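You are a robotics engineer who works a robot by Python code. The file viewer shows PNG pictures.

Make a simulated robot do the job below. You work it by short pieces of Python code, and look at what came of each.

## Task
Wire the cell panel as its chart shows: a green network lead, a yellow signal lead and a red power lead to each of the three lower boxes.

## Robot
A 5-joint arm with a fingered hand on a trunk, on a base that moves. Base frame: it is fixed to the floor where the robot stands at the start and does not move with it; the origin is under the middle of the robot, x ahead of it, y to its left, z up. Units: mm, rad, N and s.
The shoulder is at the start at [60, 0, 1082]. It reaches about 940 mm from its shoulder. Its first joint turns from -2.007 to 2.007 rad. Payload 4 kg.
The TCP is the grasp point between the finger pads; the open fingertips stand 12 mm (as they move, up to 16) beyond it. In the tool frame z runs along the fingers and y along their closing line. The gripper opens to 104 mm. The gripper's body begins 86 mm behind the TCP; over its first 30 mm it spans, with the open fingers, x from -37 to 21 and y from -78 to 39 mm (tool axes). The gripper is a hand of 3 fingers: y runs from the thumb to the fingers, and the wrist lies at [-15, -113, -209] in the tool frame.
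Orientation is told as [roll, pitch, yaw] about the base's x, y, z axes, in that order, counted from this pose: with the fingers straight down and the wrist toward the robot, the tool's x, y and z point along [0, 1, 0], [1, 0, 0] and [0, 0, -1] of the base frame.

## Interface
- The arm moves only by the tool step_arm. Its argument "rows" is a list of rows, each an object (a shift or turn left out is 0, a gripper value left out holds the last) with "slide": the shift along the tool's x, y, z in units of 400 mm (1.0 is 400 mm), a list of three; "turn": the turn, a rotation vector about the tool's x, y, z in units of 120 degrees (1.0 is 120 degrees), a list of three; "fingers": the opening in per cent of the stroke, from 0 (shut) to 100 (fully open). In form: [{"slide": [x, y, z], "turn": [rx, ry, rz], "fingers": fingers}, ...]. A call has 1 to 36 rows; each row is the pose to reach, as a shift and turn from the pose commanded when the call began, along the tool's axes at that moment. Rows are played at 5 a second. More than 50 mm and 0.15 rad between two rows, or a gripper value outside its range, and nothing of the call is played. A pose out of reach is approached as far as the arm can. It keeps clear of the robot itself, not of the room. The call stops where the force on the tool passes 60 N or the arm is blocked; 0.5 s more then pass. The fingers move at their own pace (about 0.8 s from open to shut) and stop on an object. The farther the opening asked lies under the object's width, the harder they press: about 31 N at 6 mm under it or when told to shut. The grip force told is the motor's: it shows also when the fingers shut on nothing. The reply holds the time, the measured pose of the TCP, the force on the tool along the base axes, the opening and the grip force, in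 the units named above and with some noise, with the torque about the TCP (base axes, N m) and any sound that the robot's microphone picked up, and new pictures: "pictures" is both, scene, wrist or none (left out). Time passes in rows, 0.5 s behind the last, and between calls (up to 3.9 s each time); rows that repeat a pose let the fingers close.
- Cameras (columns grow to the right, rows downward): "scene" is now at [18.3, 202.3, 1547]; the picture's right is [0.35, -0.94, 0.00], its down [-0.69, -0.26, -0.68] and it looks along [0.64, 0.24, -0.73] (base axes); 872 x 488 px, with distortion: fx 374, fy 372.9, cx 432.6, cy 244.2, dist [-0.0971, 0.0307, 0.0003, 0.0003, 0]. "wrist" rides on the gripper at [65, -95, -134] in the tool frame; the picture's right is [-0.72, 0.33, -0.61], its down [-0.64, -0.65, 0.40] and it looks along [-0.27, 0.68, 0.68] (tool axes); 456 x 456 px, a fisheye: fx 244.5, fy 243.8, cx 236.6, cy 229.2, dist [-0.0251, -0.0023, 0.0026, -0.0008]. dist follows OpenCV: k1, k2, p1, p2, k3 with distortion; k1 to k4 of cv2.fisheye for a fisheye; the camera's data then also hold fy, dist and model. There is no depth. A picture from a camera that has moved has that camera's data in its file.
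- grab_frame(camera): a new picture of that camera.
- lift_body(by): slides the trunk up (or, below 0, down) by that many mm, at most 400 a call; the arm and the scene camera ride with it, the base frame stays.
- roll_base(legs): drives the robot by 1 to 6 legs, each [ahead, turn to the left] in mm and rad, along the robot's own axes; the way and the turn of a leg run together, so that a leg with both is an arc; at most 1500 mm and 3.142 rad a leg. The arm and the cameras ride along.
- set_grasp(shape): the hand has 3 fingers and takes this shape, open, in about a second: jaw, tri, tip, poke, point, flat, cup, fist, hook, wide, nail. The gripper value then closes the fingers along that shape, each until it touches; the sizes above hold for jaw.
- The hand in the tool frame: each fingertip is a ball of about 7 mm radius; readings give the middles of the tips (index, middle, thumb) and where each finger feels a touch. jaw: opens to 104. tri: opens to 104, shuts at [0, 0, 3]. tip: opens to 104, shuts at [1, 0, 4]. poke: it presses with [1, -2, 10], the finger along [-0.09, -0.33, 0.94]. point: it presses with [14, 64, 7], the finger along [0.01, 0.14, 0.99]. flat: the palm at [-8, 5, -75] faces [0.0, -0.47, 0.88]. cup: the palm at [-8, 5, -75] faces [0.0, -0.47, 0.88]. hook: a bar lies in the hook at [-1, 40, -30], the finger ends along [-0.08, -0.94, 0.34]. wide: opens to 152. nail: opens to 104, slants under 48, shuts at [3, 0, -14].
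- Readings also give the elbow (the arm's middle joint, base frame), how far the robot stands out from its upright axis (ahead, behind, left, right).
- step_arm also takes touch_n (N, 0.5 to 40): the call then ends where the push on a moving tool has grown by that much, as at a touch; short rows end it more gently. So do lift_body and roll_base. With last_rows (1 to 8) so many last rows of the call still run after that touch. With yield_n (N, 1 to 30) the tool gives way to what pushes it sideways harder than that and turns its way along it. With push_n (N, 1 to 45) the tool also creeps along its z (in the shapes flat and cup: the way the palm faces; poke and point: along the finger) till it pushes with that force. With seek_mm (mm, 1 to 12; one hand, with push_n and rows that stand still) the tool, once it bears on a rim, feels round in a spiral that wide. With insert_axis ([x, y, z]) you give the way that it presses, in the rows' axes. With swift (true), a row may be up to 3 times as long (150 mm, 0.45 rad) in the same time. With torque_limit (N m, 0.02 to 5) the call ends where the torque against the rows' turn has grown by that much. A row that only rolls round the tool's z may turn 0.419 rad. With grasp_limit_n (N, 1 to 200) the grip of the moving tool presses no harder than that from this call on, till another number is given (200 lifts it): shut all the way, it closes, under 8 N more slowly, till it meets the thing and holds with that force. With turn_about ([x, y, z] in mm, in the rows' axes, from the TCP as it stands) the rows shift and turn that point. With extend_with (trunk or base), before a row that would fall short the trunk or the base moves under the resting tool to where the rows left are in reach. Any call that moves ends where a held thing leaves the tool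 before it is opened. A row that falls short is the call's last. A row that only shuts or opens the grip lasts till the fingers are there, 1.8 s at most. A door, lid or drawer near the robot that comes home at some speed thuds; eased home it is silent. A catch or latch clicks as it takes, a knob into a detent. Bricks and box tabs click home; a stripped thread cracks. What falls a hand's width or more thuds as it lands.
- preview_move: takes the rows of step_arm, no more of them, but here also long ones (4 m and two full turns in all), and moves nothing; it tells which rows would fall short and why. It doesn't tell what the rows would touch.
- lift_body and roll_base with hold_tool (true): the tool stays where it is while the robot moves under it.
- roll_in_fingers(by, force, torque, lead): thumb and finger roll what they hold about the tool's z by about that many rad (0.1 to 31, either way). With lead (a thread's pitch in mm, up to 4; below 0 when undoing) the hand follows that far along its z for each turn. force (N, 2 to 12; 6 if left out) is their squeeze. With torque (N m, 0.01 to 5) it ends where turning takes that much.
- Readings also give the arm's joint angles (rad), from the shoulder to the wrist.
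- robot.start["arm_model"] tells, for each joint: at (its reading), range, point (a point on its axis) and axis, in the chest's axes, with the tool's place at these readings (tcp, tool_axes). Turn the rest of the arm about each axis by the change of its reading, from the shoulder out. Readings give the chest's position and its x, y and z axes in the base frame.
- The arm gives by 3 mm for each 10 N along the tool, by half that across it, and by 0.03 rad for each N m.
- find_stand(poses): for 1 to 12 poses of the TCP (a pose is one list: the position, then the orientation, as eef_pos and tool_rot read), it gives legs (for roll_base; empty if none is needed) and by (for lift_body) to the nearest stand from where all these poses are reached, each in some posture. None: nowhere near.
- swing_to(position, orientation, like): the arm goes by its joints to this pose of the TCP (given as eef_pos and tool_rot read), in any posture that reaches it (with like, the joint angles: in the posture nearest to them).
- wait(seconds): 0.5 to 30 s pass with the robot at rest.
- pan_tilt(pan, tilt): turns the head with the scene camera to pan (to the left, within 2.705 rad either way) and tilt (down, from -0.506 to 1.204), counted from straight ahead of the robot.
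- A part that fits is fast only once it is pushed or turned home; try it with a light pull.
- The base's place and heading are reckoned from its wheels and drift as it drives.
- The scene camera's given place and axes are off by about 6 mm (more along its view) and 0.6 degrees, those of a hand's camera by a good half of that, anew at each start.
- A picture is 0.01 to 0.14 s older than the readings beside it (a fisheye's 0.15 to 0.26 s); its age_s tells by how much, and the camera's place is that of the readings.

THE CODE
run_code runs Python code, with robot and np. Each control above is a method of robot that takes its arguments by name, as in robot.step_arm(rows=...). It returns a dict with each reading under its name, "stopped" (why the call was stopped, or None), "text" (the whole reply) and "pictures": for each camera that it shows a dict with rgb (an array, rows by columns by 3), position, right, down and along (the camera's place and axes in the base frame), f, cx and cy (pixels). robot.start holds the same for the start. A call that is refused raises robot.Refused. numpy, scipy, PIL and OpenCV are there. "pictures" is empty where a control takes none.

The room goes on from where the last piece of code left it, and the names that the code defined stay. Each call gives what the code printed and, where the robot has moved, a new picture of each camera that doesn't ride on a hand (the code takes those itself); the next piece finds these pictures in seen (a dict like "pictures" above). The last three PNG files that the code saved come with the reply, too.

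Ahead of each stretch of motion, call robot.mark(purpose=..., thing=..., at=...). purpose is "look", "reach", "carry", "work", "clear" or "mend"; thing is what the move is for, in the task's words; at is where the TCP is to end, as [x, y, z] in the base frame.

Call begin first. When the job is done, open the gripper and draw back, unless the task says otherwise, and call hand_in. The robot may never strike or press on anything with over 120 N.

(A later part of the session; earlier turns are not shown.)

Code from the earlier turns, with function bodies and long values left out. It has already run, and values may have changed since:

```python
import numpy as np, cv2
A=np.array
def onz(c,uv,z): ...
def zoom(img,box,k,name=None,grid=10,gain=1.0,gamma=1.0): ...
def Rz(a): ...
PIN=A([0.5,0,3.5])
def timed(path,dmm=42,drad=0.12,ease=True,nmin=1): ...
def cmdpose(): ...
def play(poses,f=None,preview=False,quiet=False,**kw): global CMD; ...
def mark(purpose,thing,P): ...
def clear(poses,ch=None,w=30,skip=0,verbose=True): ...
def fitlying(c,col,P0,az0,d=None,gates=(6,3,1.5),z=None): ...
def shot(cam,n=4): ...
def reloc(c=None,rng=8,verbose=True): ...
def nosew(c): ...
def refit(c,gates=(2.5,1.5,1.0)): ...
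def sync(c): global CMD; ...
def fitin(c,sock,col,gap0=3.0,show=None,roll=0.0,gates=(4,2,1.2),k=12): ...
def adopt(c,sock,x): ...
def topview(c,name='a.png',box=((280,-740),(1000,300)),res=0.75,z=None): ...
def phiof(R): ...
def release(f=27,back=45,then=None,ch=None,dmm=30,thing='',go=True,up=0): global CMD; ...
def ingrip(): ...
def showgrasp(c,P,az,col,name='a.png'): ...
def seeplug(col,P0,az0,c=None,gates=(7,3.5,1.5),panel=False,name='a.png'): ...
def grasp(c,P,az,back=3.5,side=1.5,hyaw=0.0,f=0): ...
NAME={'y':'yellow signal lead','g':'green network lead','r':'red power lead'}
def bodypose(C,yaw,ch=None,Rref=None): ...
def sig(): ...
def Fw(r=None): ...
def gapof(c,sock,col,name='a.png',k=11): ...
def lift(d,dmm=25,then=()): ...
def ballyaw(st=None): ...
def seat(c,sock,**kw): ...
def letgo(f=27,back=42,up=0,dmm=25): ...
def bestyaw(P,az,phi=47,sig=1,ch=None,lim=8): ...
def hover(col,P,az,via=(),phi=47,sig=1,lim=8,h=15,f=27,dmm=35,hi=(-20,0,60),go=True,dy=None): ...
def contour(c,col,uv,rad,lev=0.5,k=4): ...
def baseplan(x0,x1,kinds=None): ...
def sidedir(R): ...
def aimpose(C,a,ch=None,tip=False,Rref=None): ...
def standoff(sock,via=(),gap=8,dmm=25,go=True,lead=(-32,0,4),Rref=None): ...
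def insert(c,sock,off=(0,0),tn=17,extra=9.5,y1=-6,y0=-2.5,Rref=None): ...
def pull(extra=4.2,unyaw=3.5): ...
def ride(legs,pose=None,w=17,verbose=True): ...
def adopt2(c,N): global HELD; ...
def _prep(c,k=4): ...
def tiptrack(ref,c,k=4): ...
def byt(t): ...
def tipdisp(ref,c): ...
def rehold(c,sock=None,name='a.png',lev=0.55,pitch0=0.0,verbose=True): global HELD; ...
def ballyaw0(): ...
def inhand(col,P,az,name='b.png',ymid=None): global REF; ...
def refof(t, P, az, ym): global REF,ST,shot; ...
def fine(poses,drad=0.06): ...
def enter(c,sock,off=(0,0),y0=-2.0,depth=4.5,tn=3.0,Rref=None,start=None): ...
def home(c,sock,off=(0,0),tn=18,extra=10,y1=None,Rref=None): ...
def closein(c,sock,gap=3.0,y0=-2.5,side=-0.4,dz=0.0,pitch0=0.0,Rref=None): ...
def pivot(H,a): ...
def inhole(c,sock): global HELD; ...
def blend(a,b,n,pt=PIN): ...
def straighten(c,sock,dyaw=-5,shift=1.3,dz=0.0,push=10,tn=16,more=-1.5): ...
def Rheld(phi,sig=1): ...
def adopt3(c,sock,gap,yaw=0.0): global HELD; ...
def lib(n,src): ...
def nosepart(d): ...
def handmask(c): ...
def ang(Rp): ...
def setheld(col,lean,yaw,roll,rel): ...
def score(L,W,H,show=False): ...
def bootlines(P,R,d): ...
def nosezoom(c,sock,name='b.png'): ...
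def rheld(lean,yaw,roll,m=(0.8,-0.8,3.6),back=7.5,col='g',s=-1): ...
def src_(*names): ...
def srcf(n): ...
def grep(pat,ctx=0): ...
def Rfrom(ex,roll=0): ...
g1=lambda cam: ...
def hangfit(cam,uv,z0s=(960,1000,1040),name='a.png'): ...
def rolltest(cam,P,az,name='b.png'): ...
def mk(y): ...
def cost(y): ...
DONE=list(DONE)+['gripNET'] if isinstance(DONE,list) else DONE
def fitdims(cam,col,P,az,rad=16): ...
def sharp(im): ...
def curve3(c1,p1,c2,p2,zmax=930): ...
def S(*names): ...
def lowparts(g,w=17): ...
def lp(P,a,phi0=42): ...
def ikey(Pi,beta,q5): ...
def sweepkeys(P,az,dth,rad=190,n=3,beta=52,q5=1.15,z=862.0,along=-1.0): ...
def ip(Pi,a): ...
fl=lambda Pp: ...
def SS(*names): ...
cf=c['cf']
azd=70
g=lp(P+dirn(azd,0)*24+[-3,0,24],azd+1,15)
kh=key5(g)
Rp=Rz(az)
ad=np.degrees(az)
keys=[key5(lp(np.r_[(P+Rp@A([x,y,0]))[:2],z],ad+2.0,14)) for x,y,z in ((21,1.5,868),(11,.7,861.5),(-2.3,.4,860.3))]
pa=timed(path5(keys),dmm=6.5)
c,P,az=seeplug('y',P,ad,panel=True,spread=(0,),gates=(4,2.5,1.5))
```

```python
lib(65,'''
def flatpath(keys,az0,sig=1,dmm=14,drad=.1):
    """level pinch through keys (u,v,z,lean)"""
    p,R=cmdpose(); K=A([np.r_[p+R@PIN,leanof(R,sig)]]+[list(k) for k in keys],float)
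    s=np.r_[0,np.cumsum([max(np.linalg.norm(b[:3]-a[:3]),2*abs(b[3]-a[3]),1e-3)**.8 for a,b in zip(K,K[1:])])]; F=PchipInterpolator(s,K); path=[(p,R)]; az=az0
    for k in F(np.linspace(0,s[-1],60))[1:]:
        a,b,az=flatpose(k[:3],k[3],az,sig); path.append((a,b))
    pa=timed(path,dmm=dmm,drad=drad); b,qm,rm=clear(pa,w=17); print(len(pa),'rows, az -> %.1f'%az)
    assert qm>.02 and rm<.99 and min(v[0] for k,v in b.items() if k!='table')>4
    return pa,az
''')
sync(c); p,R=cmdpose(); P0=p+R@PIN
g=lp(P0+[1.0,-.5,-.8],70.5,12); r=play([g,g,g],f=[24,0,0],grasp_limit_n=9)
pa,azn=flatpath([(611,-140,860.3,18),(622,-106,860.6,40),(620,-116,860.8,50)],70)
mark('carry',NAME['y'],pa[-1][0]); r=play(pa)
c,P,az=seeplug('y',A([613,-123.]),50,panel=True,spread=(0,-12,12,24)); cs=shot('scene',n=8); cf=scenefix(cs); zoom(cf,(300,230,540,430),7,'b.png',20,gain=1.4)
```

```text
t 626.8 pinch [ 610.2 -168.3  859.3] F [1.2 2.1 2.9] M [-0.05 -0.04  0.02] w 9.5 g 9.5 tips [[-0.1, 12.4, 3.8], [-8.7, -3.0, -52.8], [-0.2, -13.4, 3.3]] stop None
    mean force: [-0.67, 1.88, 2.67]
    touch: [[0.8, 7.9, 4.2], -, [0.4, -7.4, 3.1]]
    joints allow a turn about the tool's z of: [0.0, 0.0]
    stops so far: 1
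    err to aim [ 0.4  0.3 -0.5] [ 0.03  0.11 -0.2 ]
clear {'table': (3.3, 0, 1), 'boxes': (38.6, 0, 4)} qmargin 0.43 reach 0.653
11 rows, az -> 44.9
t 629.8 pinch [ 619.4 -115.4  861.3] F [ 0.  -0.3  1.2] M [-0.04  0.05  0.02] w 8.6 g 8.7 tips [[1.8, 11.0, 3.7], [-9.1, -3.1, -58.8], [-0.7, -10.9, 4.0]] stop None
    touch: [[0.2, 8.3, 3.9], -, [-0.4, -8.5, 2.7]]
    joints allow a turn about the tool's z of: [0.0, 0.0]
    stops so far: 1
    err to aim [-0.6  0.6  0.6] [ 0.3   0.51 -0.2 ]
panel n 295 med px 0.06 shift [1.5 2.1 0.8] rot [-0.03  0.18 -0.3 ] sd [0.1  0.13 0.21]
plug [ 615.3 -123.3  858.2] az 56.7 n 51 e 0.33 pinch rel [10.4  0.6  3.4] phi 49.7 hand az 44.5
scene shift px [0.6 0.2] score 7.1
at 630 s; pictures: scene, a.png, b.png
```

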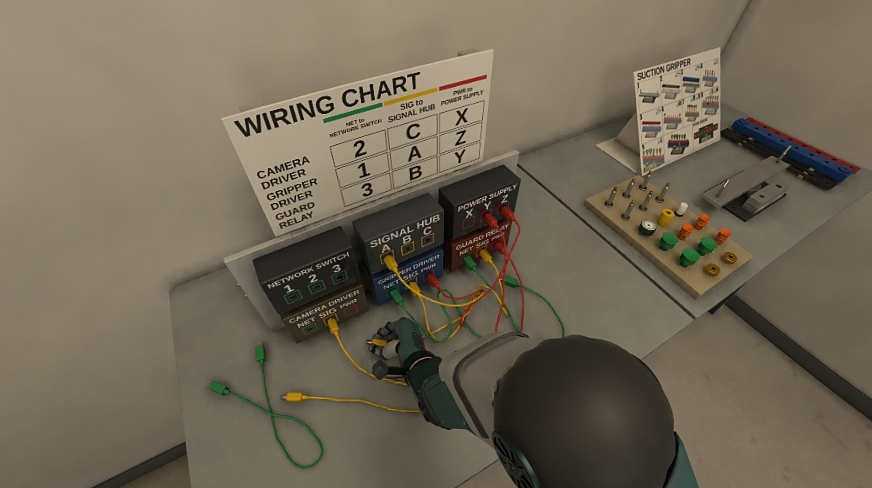

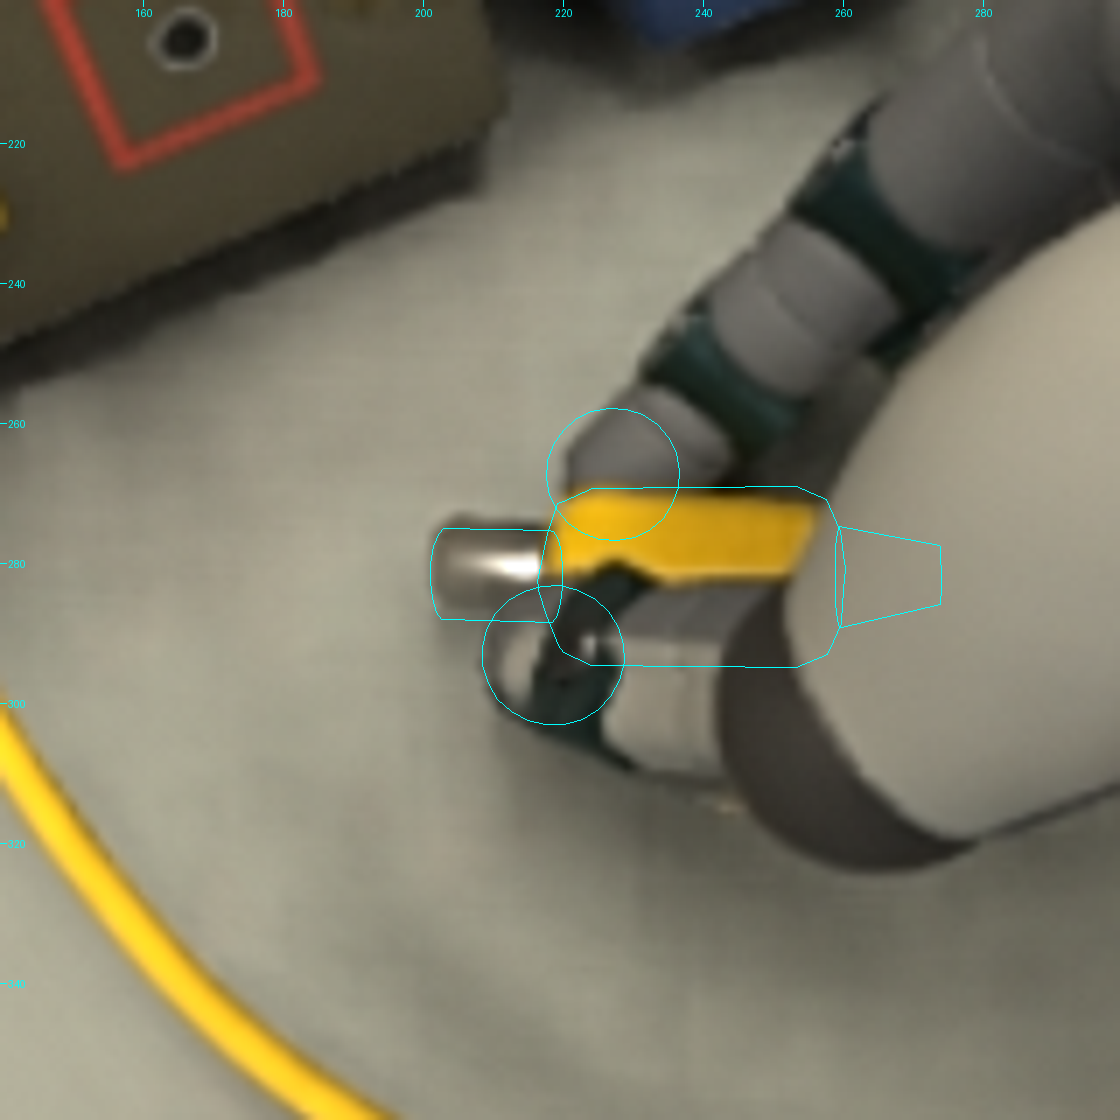

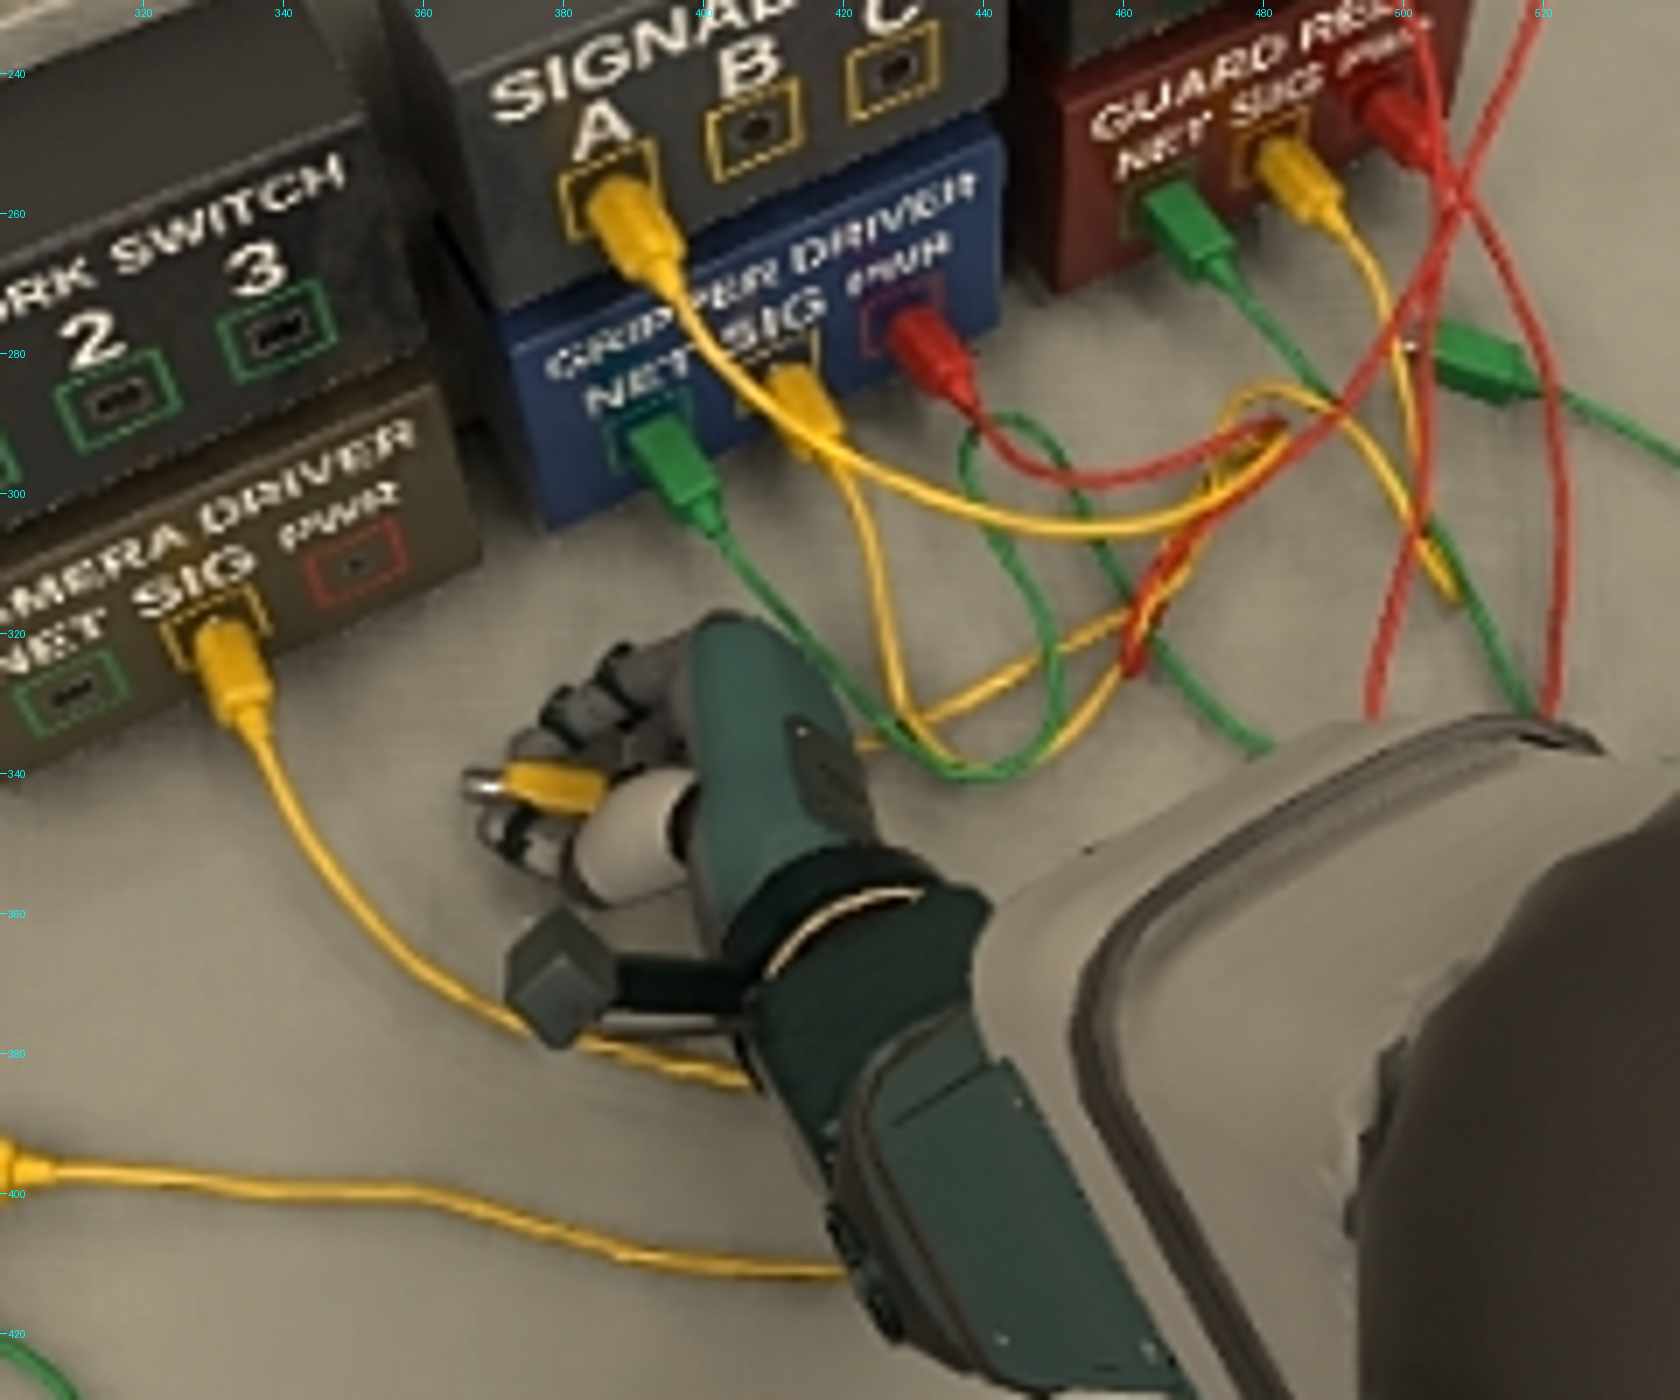

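```python
sync(c); pa,azn=flatpath([(626,-129,860.2,53)],44.5,dmm=7)
r=play(pa+pa[-1:]*2,f=[0]*len(pa)+[27,27],grasp_limit_n=9)
c,P,az=seeplug('y',A([619,-136.]),50,panel=True,spread=(0,-12,12,24)); g=lp(P,np.degrees(az)); print(leanof(g[1],1))
```

```text
clear {'table': (3.1, 4, 0), 'boxes': (43.4, 4, 0)} qmargin 0.43 reach 0.577
5 rows, az -> 42.0
t 632.3 pinch [ 628.2 -129.6  858.2] F [-1.  -0.4  1.1] M [-0.05  0.05  0.  ] w 30.0 g 0.0 tips [[0.6, 21.5, 4.0], [-9.2, -4.5, -47.6], [-0.5, -22.1, 1.7]] stop None
    mean force: [-0.6, 0.04, 0.58]
    touch: [-, [-13.2, 6.4, -23.8], -]
    joints allow a turn about the tool's z of: [0.0, 0.0]
    stops so far: 1
    err to aim [ 2.2 -0.6 -2. ] [-0.05 -0.2  -0.03]
panel n 286 med px 0.06 shift [-0.2 -0.4 -0.7] rot [-0.08  0.21  0.08] sd [0.09 0.12 0.21]
plug [ 622.2 -143.4  858.2] az 75.1 n 69 e 0.36 pinch rel [15.2 -1.9  1.1] phi 52.9 hand az 42.1
10.614032283543242
at 632 s; pictures: scene, a.png
```

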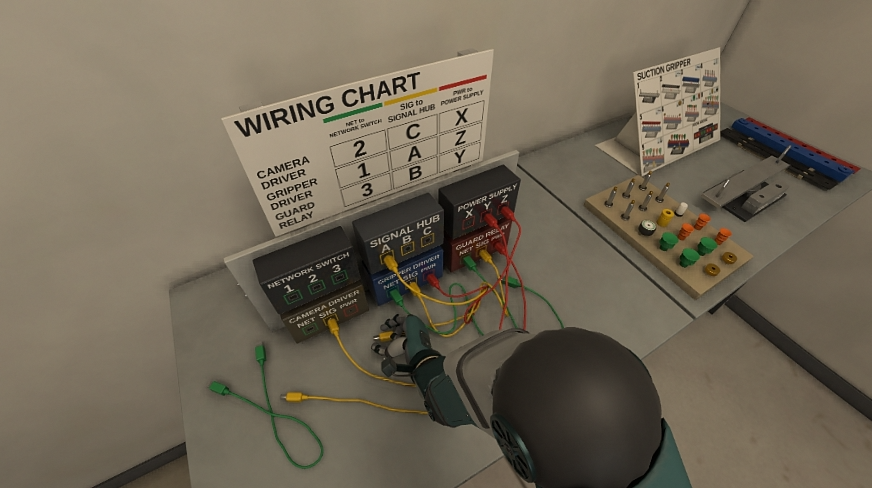

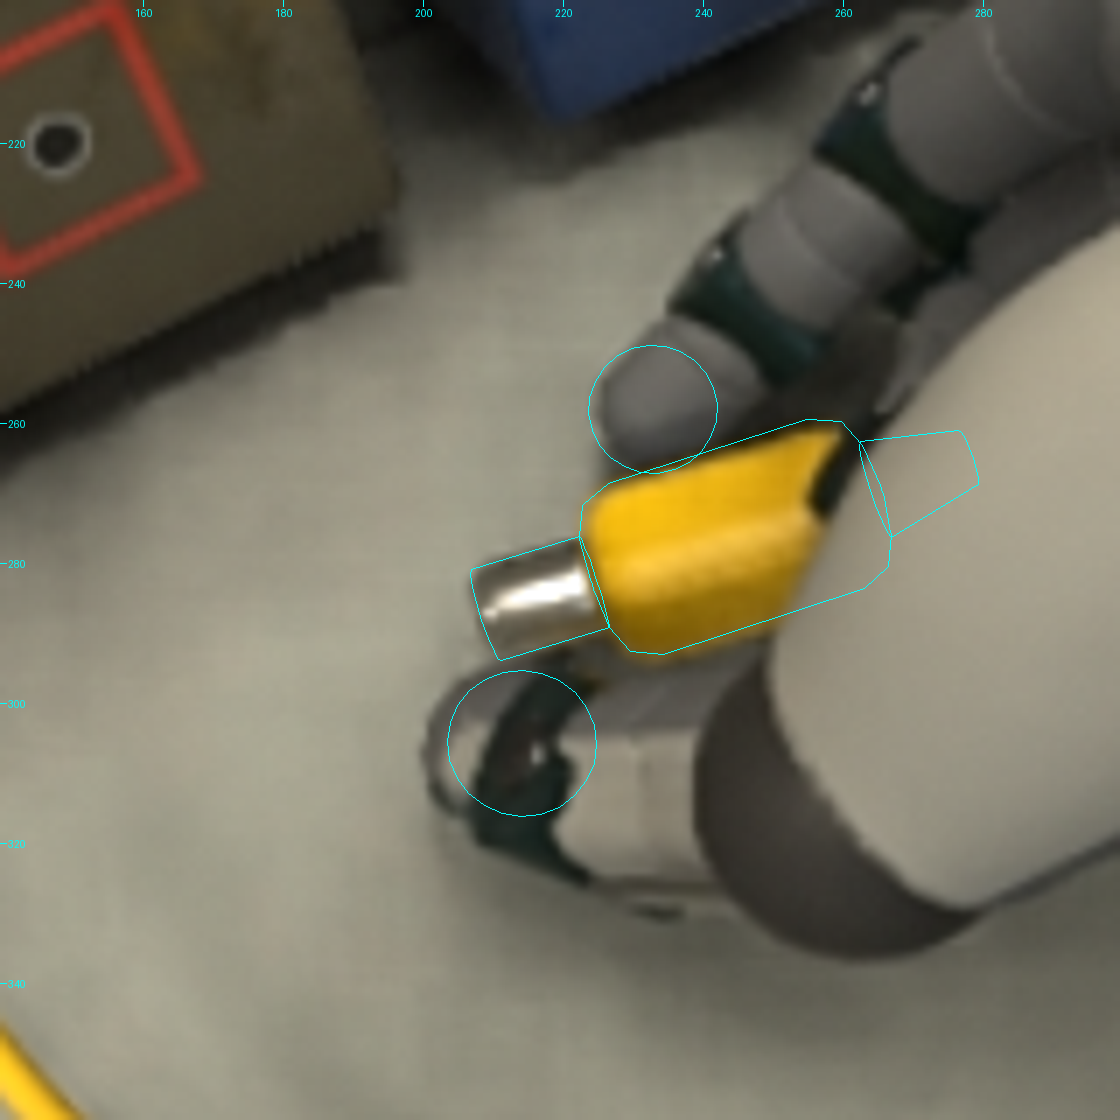

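```python
sync(c); k=key5()
g=lp(P+[0,2,13],76,10); pa=timed(path5([k+[-1,0,6,2,-.12],key5(g)]),dmm=14,drad=.133); clear(pa,w=27); print(len(pa))
mark('reach',NAME['y'],P); r=play(pa,f=27,grasp_limit_n=200)
c,P,az=seeplug('y',P,76,panel=True,spread=(0,-8,8))
```

```text
clear {'table': (4.3, 0, 1), 'boxes': (19.4, 9, 4)} qmargin 0.45 reach 0.676
10
t 634.8 pinch [ 620.6 -143.5  870.4] F [-0.3  1.  -0.4] M [ 0.01 -0.01 -0.01] w 30.0 g 0.1 tips [[1.3, 21.0, 3.8], [-8.3, -3.8, -47.0], [-0.5, -22.1, 1.7]] stop None
    joints allow a turn about the tool's z of: [0.0, 0.0]
    stops so far: 1
    err to aim [-1.6 -2.1 -0.7] [-0.03 -0.23 -0.18]
panel n 183 med px 0.07 shift [-0.1  0.4  0.6] rot [ 0.65 -1.04 -0.99] sd [0.18 0.17 0.27]
plug [ 621.3 -143.3  858.2] az 70.5 n 91 e 0.25 pinch rel [ 1.6  0.4 12.8] phi 11.0 hand az 74.8
at 635 s; pictures: scene, a.png
```

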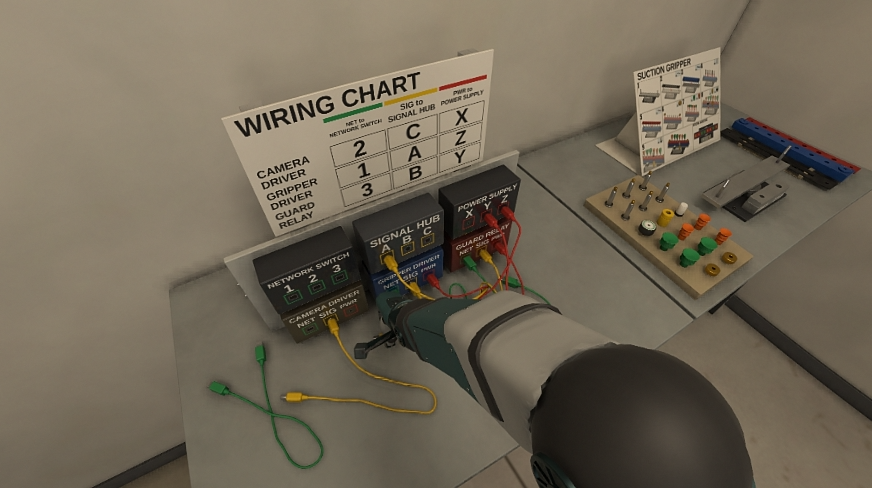

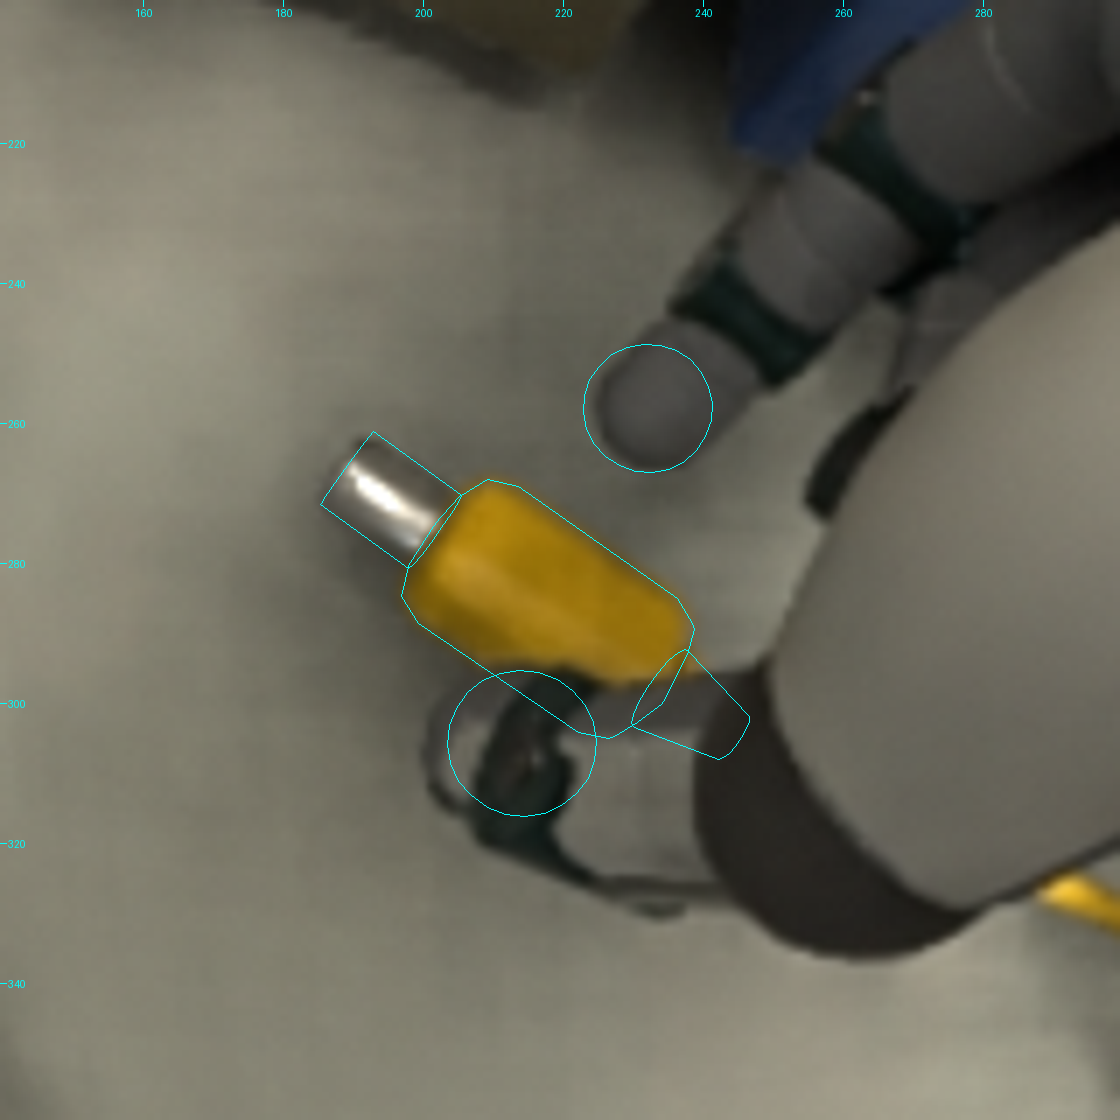

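```python
sync(c); ad=np.degrees(az); Rp=Rz(az)
gs=[lp(np.r_[(P+Rp@A([x,.2,0]))[:2],z],ad+3,14) for x,z in ((-1,865.5),(-2.3,861.3),(-2.3,859.9))]
r=play(gs+gs[-1:]*2,f=[27,27,27,0,0],grasp_limit_n=20)
c=reloc(verbose=False); p,R=c['tool']; HELD=dict(col='y',P=R.T@(P-p),R=R.T@Rz(az)); print(heldinfo(),(p+R@PIN).round(1)); refitr(c,sy=3,sp=3) if 0 else None
le=leanof(R,1); sync(c)
pa,azn=flatpath([(612,-141,865,le),(572,-138,868,le),(536,-162,868,le+2),(527,-197,860.2,le+4)],73,dmm=22)
mark('carry',NAME['y'],pa[-1][0]); r=play(pa)
c=reloc(); cs=shot('scene',n=8); cf=scenefix(cs); zoom(cf,(330,230,570,430),7,'b.png',20,gain=1.4); c,P,az=seeplug('y',A([527,-195.]),azn,c=c,spread=(0,-8,8))
```

```text
t 638.0 pinch [ 621.9 -144.7  860.7] F [-0.5 -0.7  0.5] M [0.   0.   0.01] w 11.6 g 19.7 tips [[0.4, 10.7, 4.4], [-7.0, -2.8, -58.0], [-0.3, -13.7, 2.3]] stop None
    mean force: [-0.08, -0.09, 0.15]
    touch: [[1.5, 6.1, 4.7], -, [-0.1, -7.7, 3.5]]
    joints allow a turn about the tool's z of: [0.0, 0.0]
    stops so far: 1
    err to aim [1.6 0.7 0.8] [-0.36  0.82  0.34]
lean 10.0 yaw -4.5 roll 0.6 pinch rel [-3.1 -0.3  1.6] [ 620.6 -146.3  859.8]
clear {'table': (3.6, 8, 0), 'boxes': (28.5, 0, 4)} qmargin 0.33 reach 0.669
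9 rows, az -> 64.6
t 640.4 pinch [ 526.9 -199.5  861. ] F [-0.  -0.4 -0.7] M [-0.01 -0.   -0.01] w 11.5 g 19.9 tips [[0.4, 10.7, 4.4], [-8.4, -1.9, -57.6], [0.1, -13.1, 3.3]] stop None
    touch: [[1.1, 6.6, 4.3], -, [-0.4, -8.0, 3.1]]
    joints allow a turn about the tool's z of: [0.0, 0.0]
    stops so far: 1
    err to aim [-0.1 -2.5  0.8] [ 0.07  0.09 -0.41]
panel n 243 med px 0.05 shift [0.7 2.6 1.3] rot [-0.08  0.05 -0.01] sd [0.16 0.21 0.39]
scene shift px [ 0.1 -0.4] score 7.0
plug [ 527.9 -193.2  858.2] az 63.0 n 90 e 0.23 pinch rel [-2.9  0.2  2.9] phi 13.9 hand az 64.3
at 640 s; pictures: scene, b.png, a.png
```

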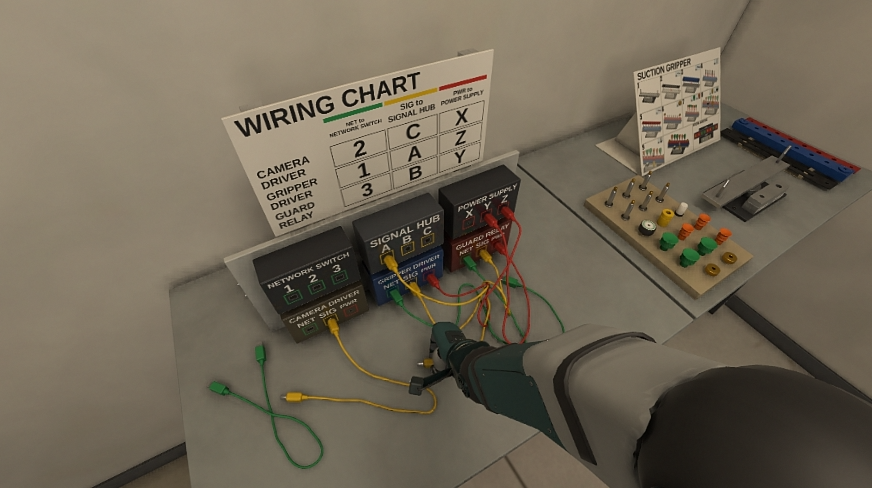

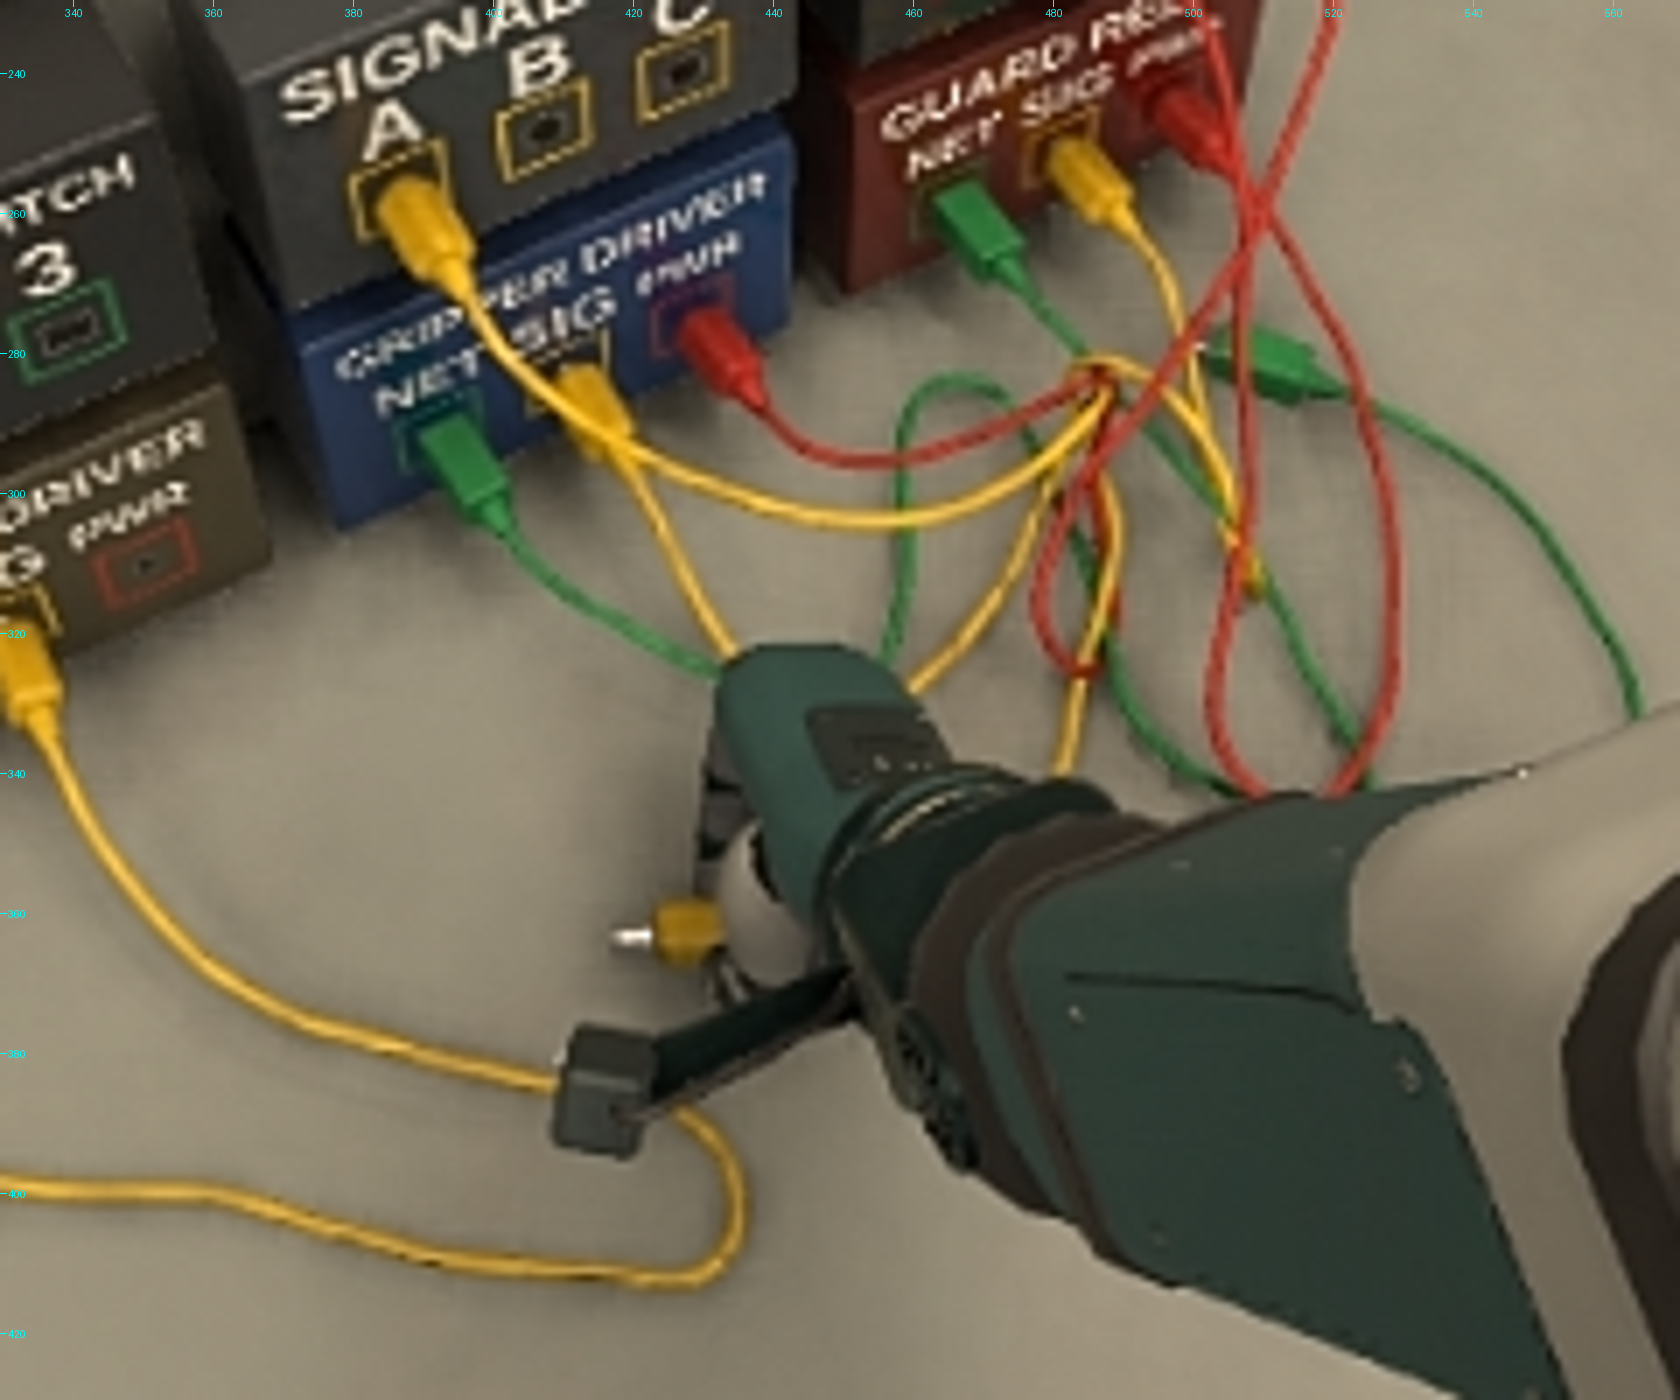

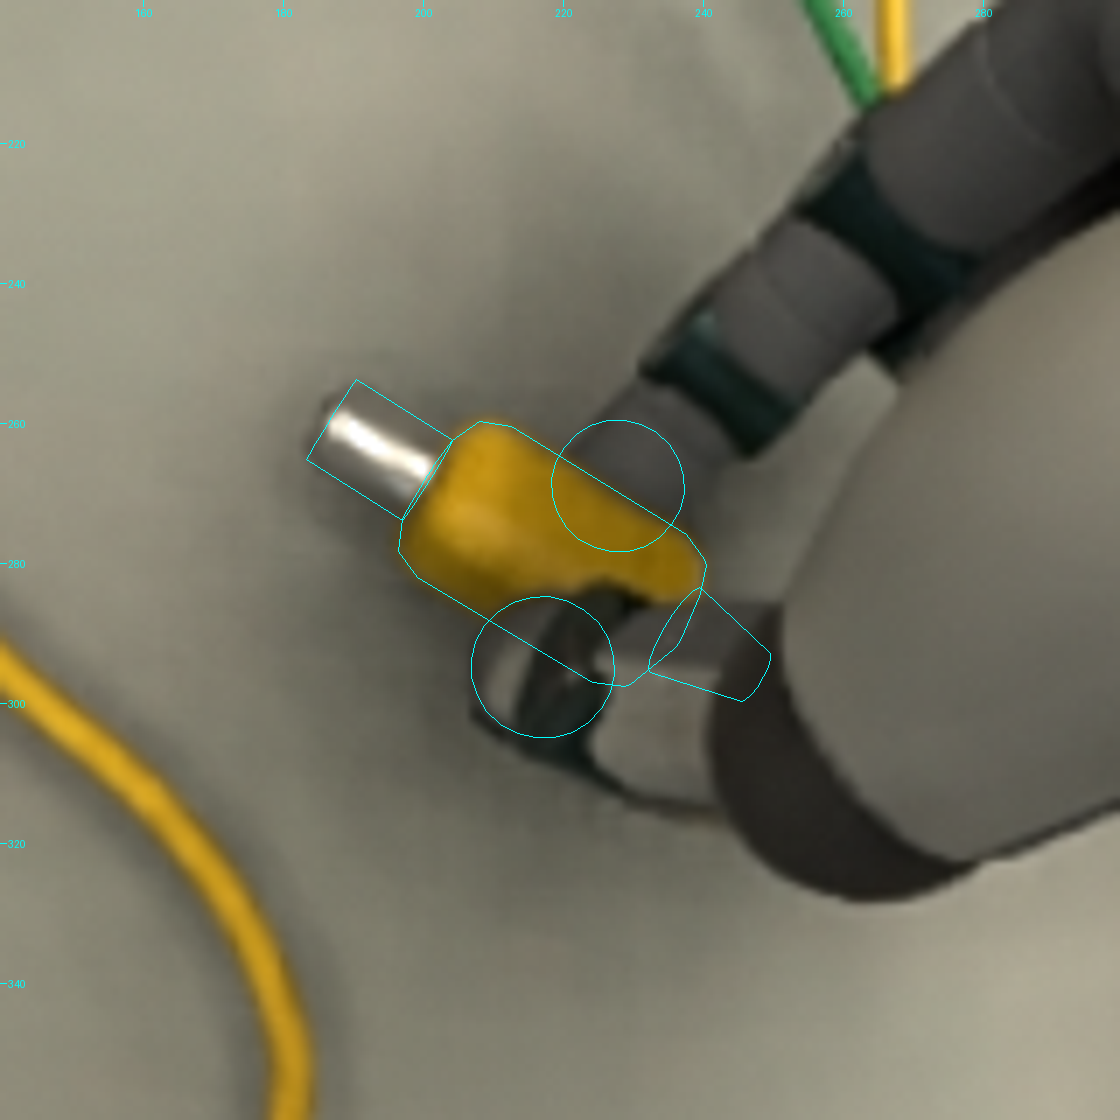

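```python
cs=shot('scene',n=30); cf=scenefix(cs); zoom(cf,(460,265,520,345),18,'b.png',10,gain=1.4)
cw=shot('wrist',n=10); zoom(cw,(228,100,456,456),4,'a.png',20,gain=1.4)
```

```text
scene shift px [ 0.1 -0.4] score 7.0
at 640 s; pictures: b.png, a.png
```

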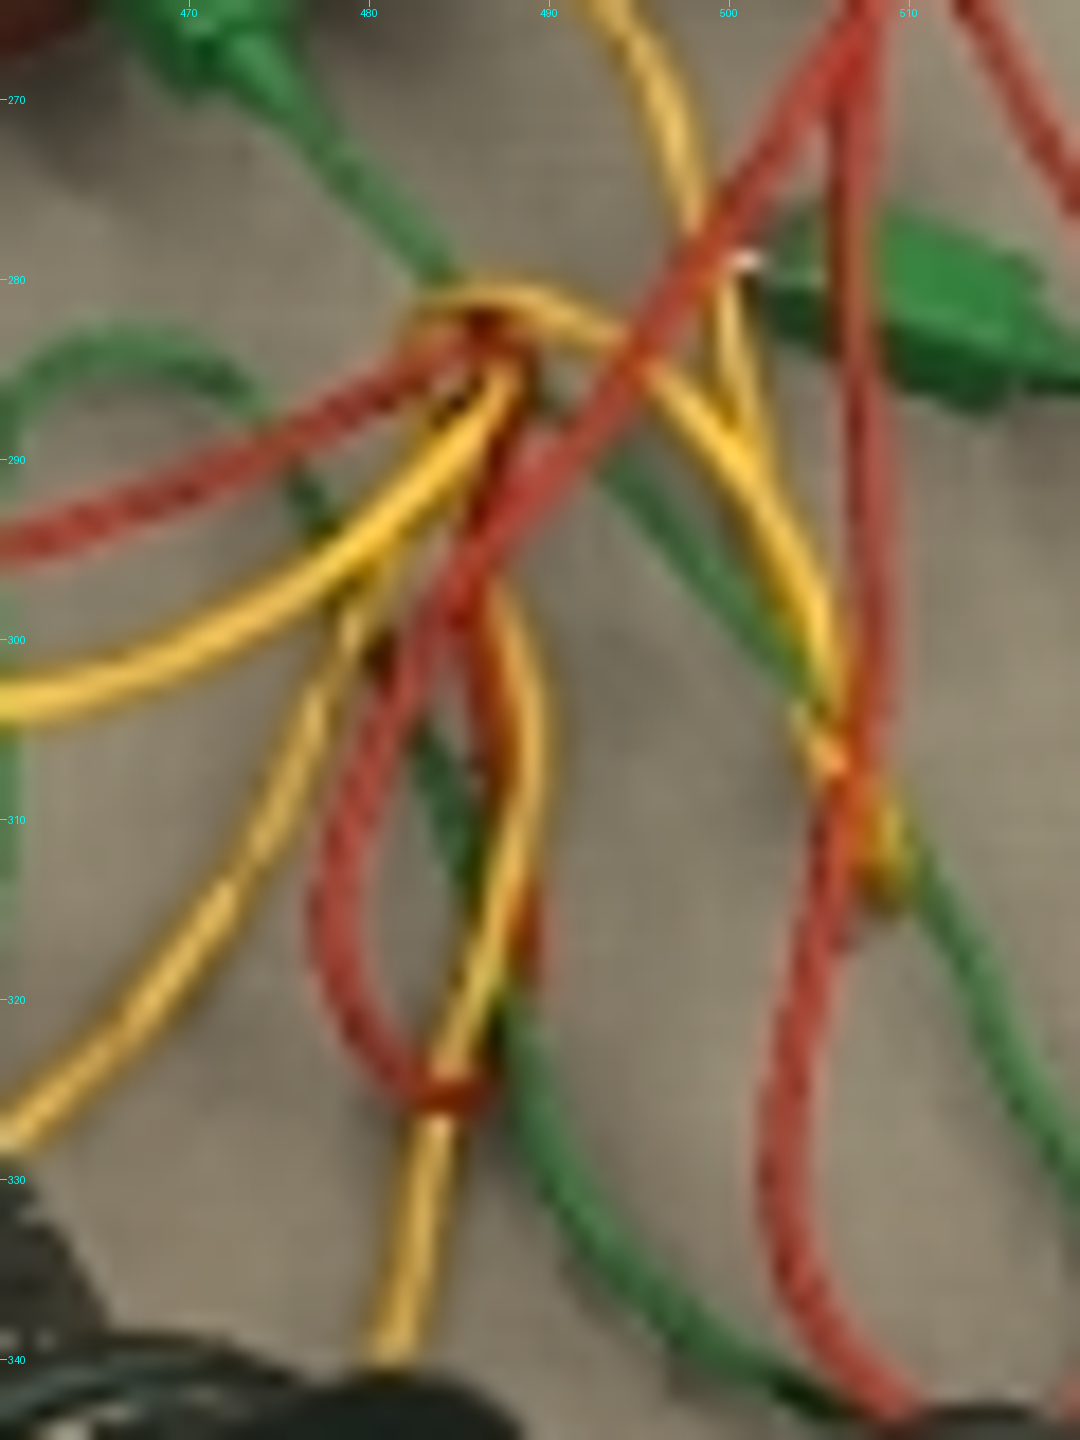

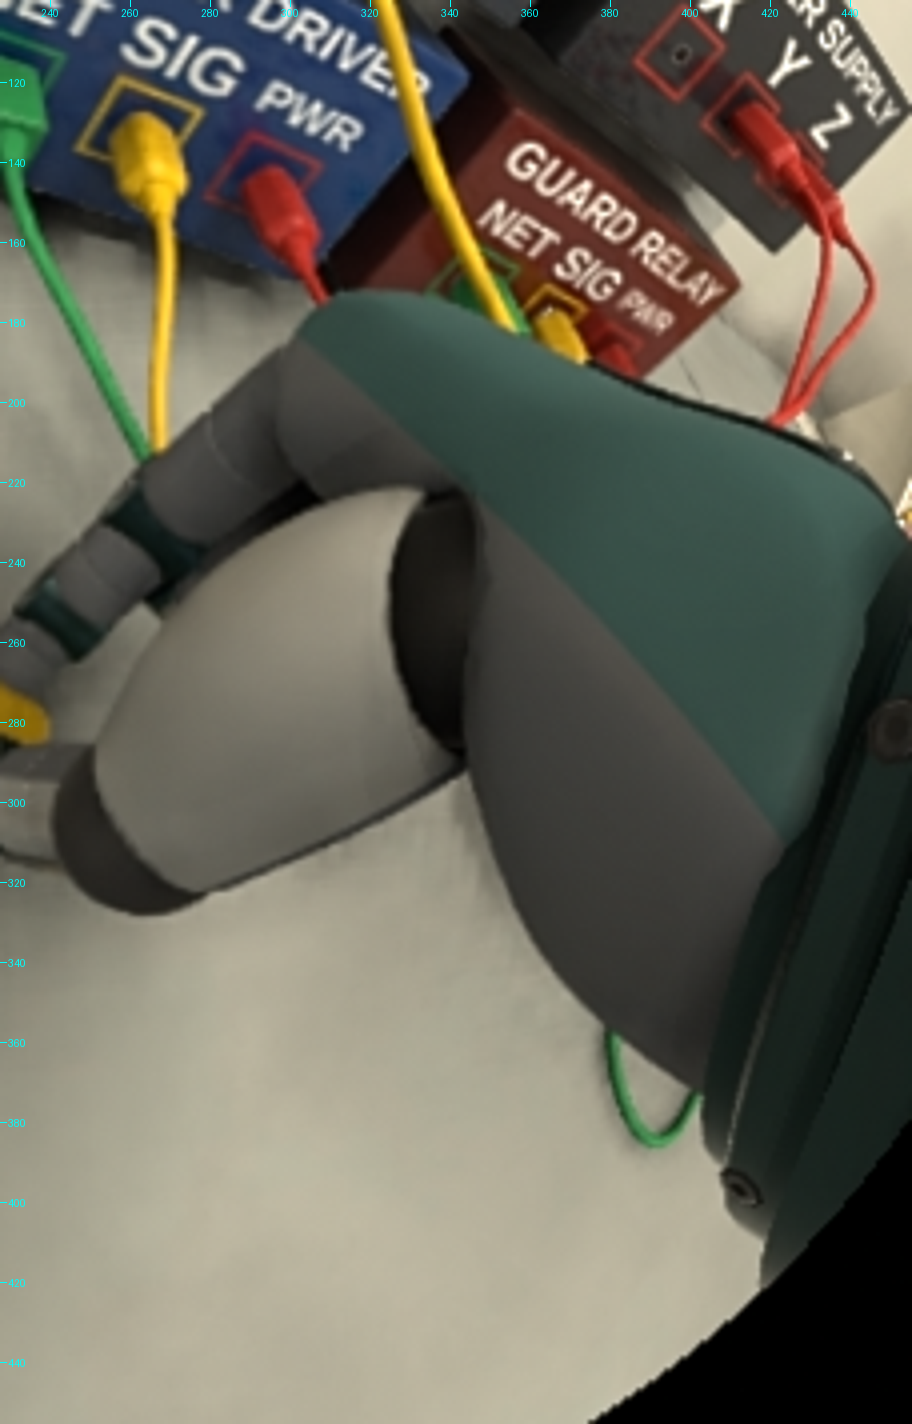

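```python
sync(c); p,R=cmdpose(); P0=p+R@PIN; print(P0)
pa,azn=flatpath([(P0[0]+1,P0[1]-1,859.7,22),(P0[0]+5,P0[1]-5,860.0,47)],64,dmm=10,drad=.11)
r=play(pa,f=0,grasp_limit_n=9)
c=reloc(); cs=shot('scene',n=8); cf=scenefix(cs); HELD=setheld('y',43,0,0,(-2.5,0,1.5)); refit2(c,cf,sy=8,sp=8); p,R=c['tool']; print(angs(R@HELD['R']),(p+R@HELD['P']).round(1))
```

```text
[ 526.337 -195.641  861.072]
clear {'table': (2.9, 6, 1)} qmargin 0.15 reach 0.527
9 rows, az -> 36.4
t 642.5 pinch [ 533.  -201.1  862.7] F [-0.2 -0.9  3.5] M [-0.02  0.01 -0.01] w 12.5 g 9.3 tips [[1.3, 12.4, 4.1], [-8.4, -1.9, -57.6], [2.6, -13.7, 3.1]] stop None
    touch: [[1.4, 7.1, 3.8], -, [1.7, -8.8, 3.3]]
    joints allow a turn about the tool's z of: [0.0, 0.0]
    stops so far: 1
    err to aim [ 1.6 -0.4  2.7] [ 0.35  0.21 -0.24]
panel n 274 med px 0.05 shift [1.3 0.7 0.4] rot [-1.2   1.5   0.72] sd [0.15 0.23 0.48]
scene shift px [-0.2  0.5] score 5.7
n 93/93 39/89 [-0.11  0.17]
lean 29.0 yaw 1.7 roll -11.0 pinch rel [-4.4  0.   0.8]
[38.7 16.  10.8] [ 534.9 -197.6  862.2]
at 643 s; pictures: scene, a.png
```

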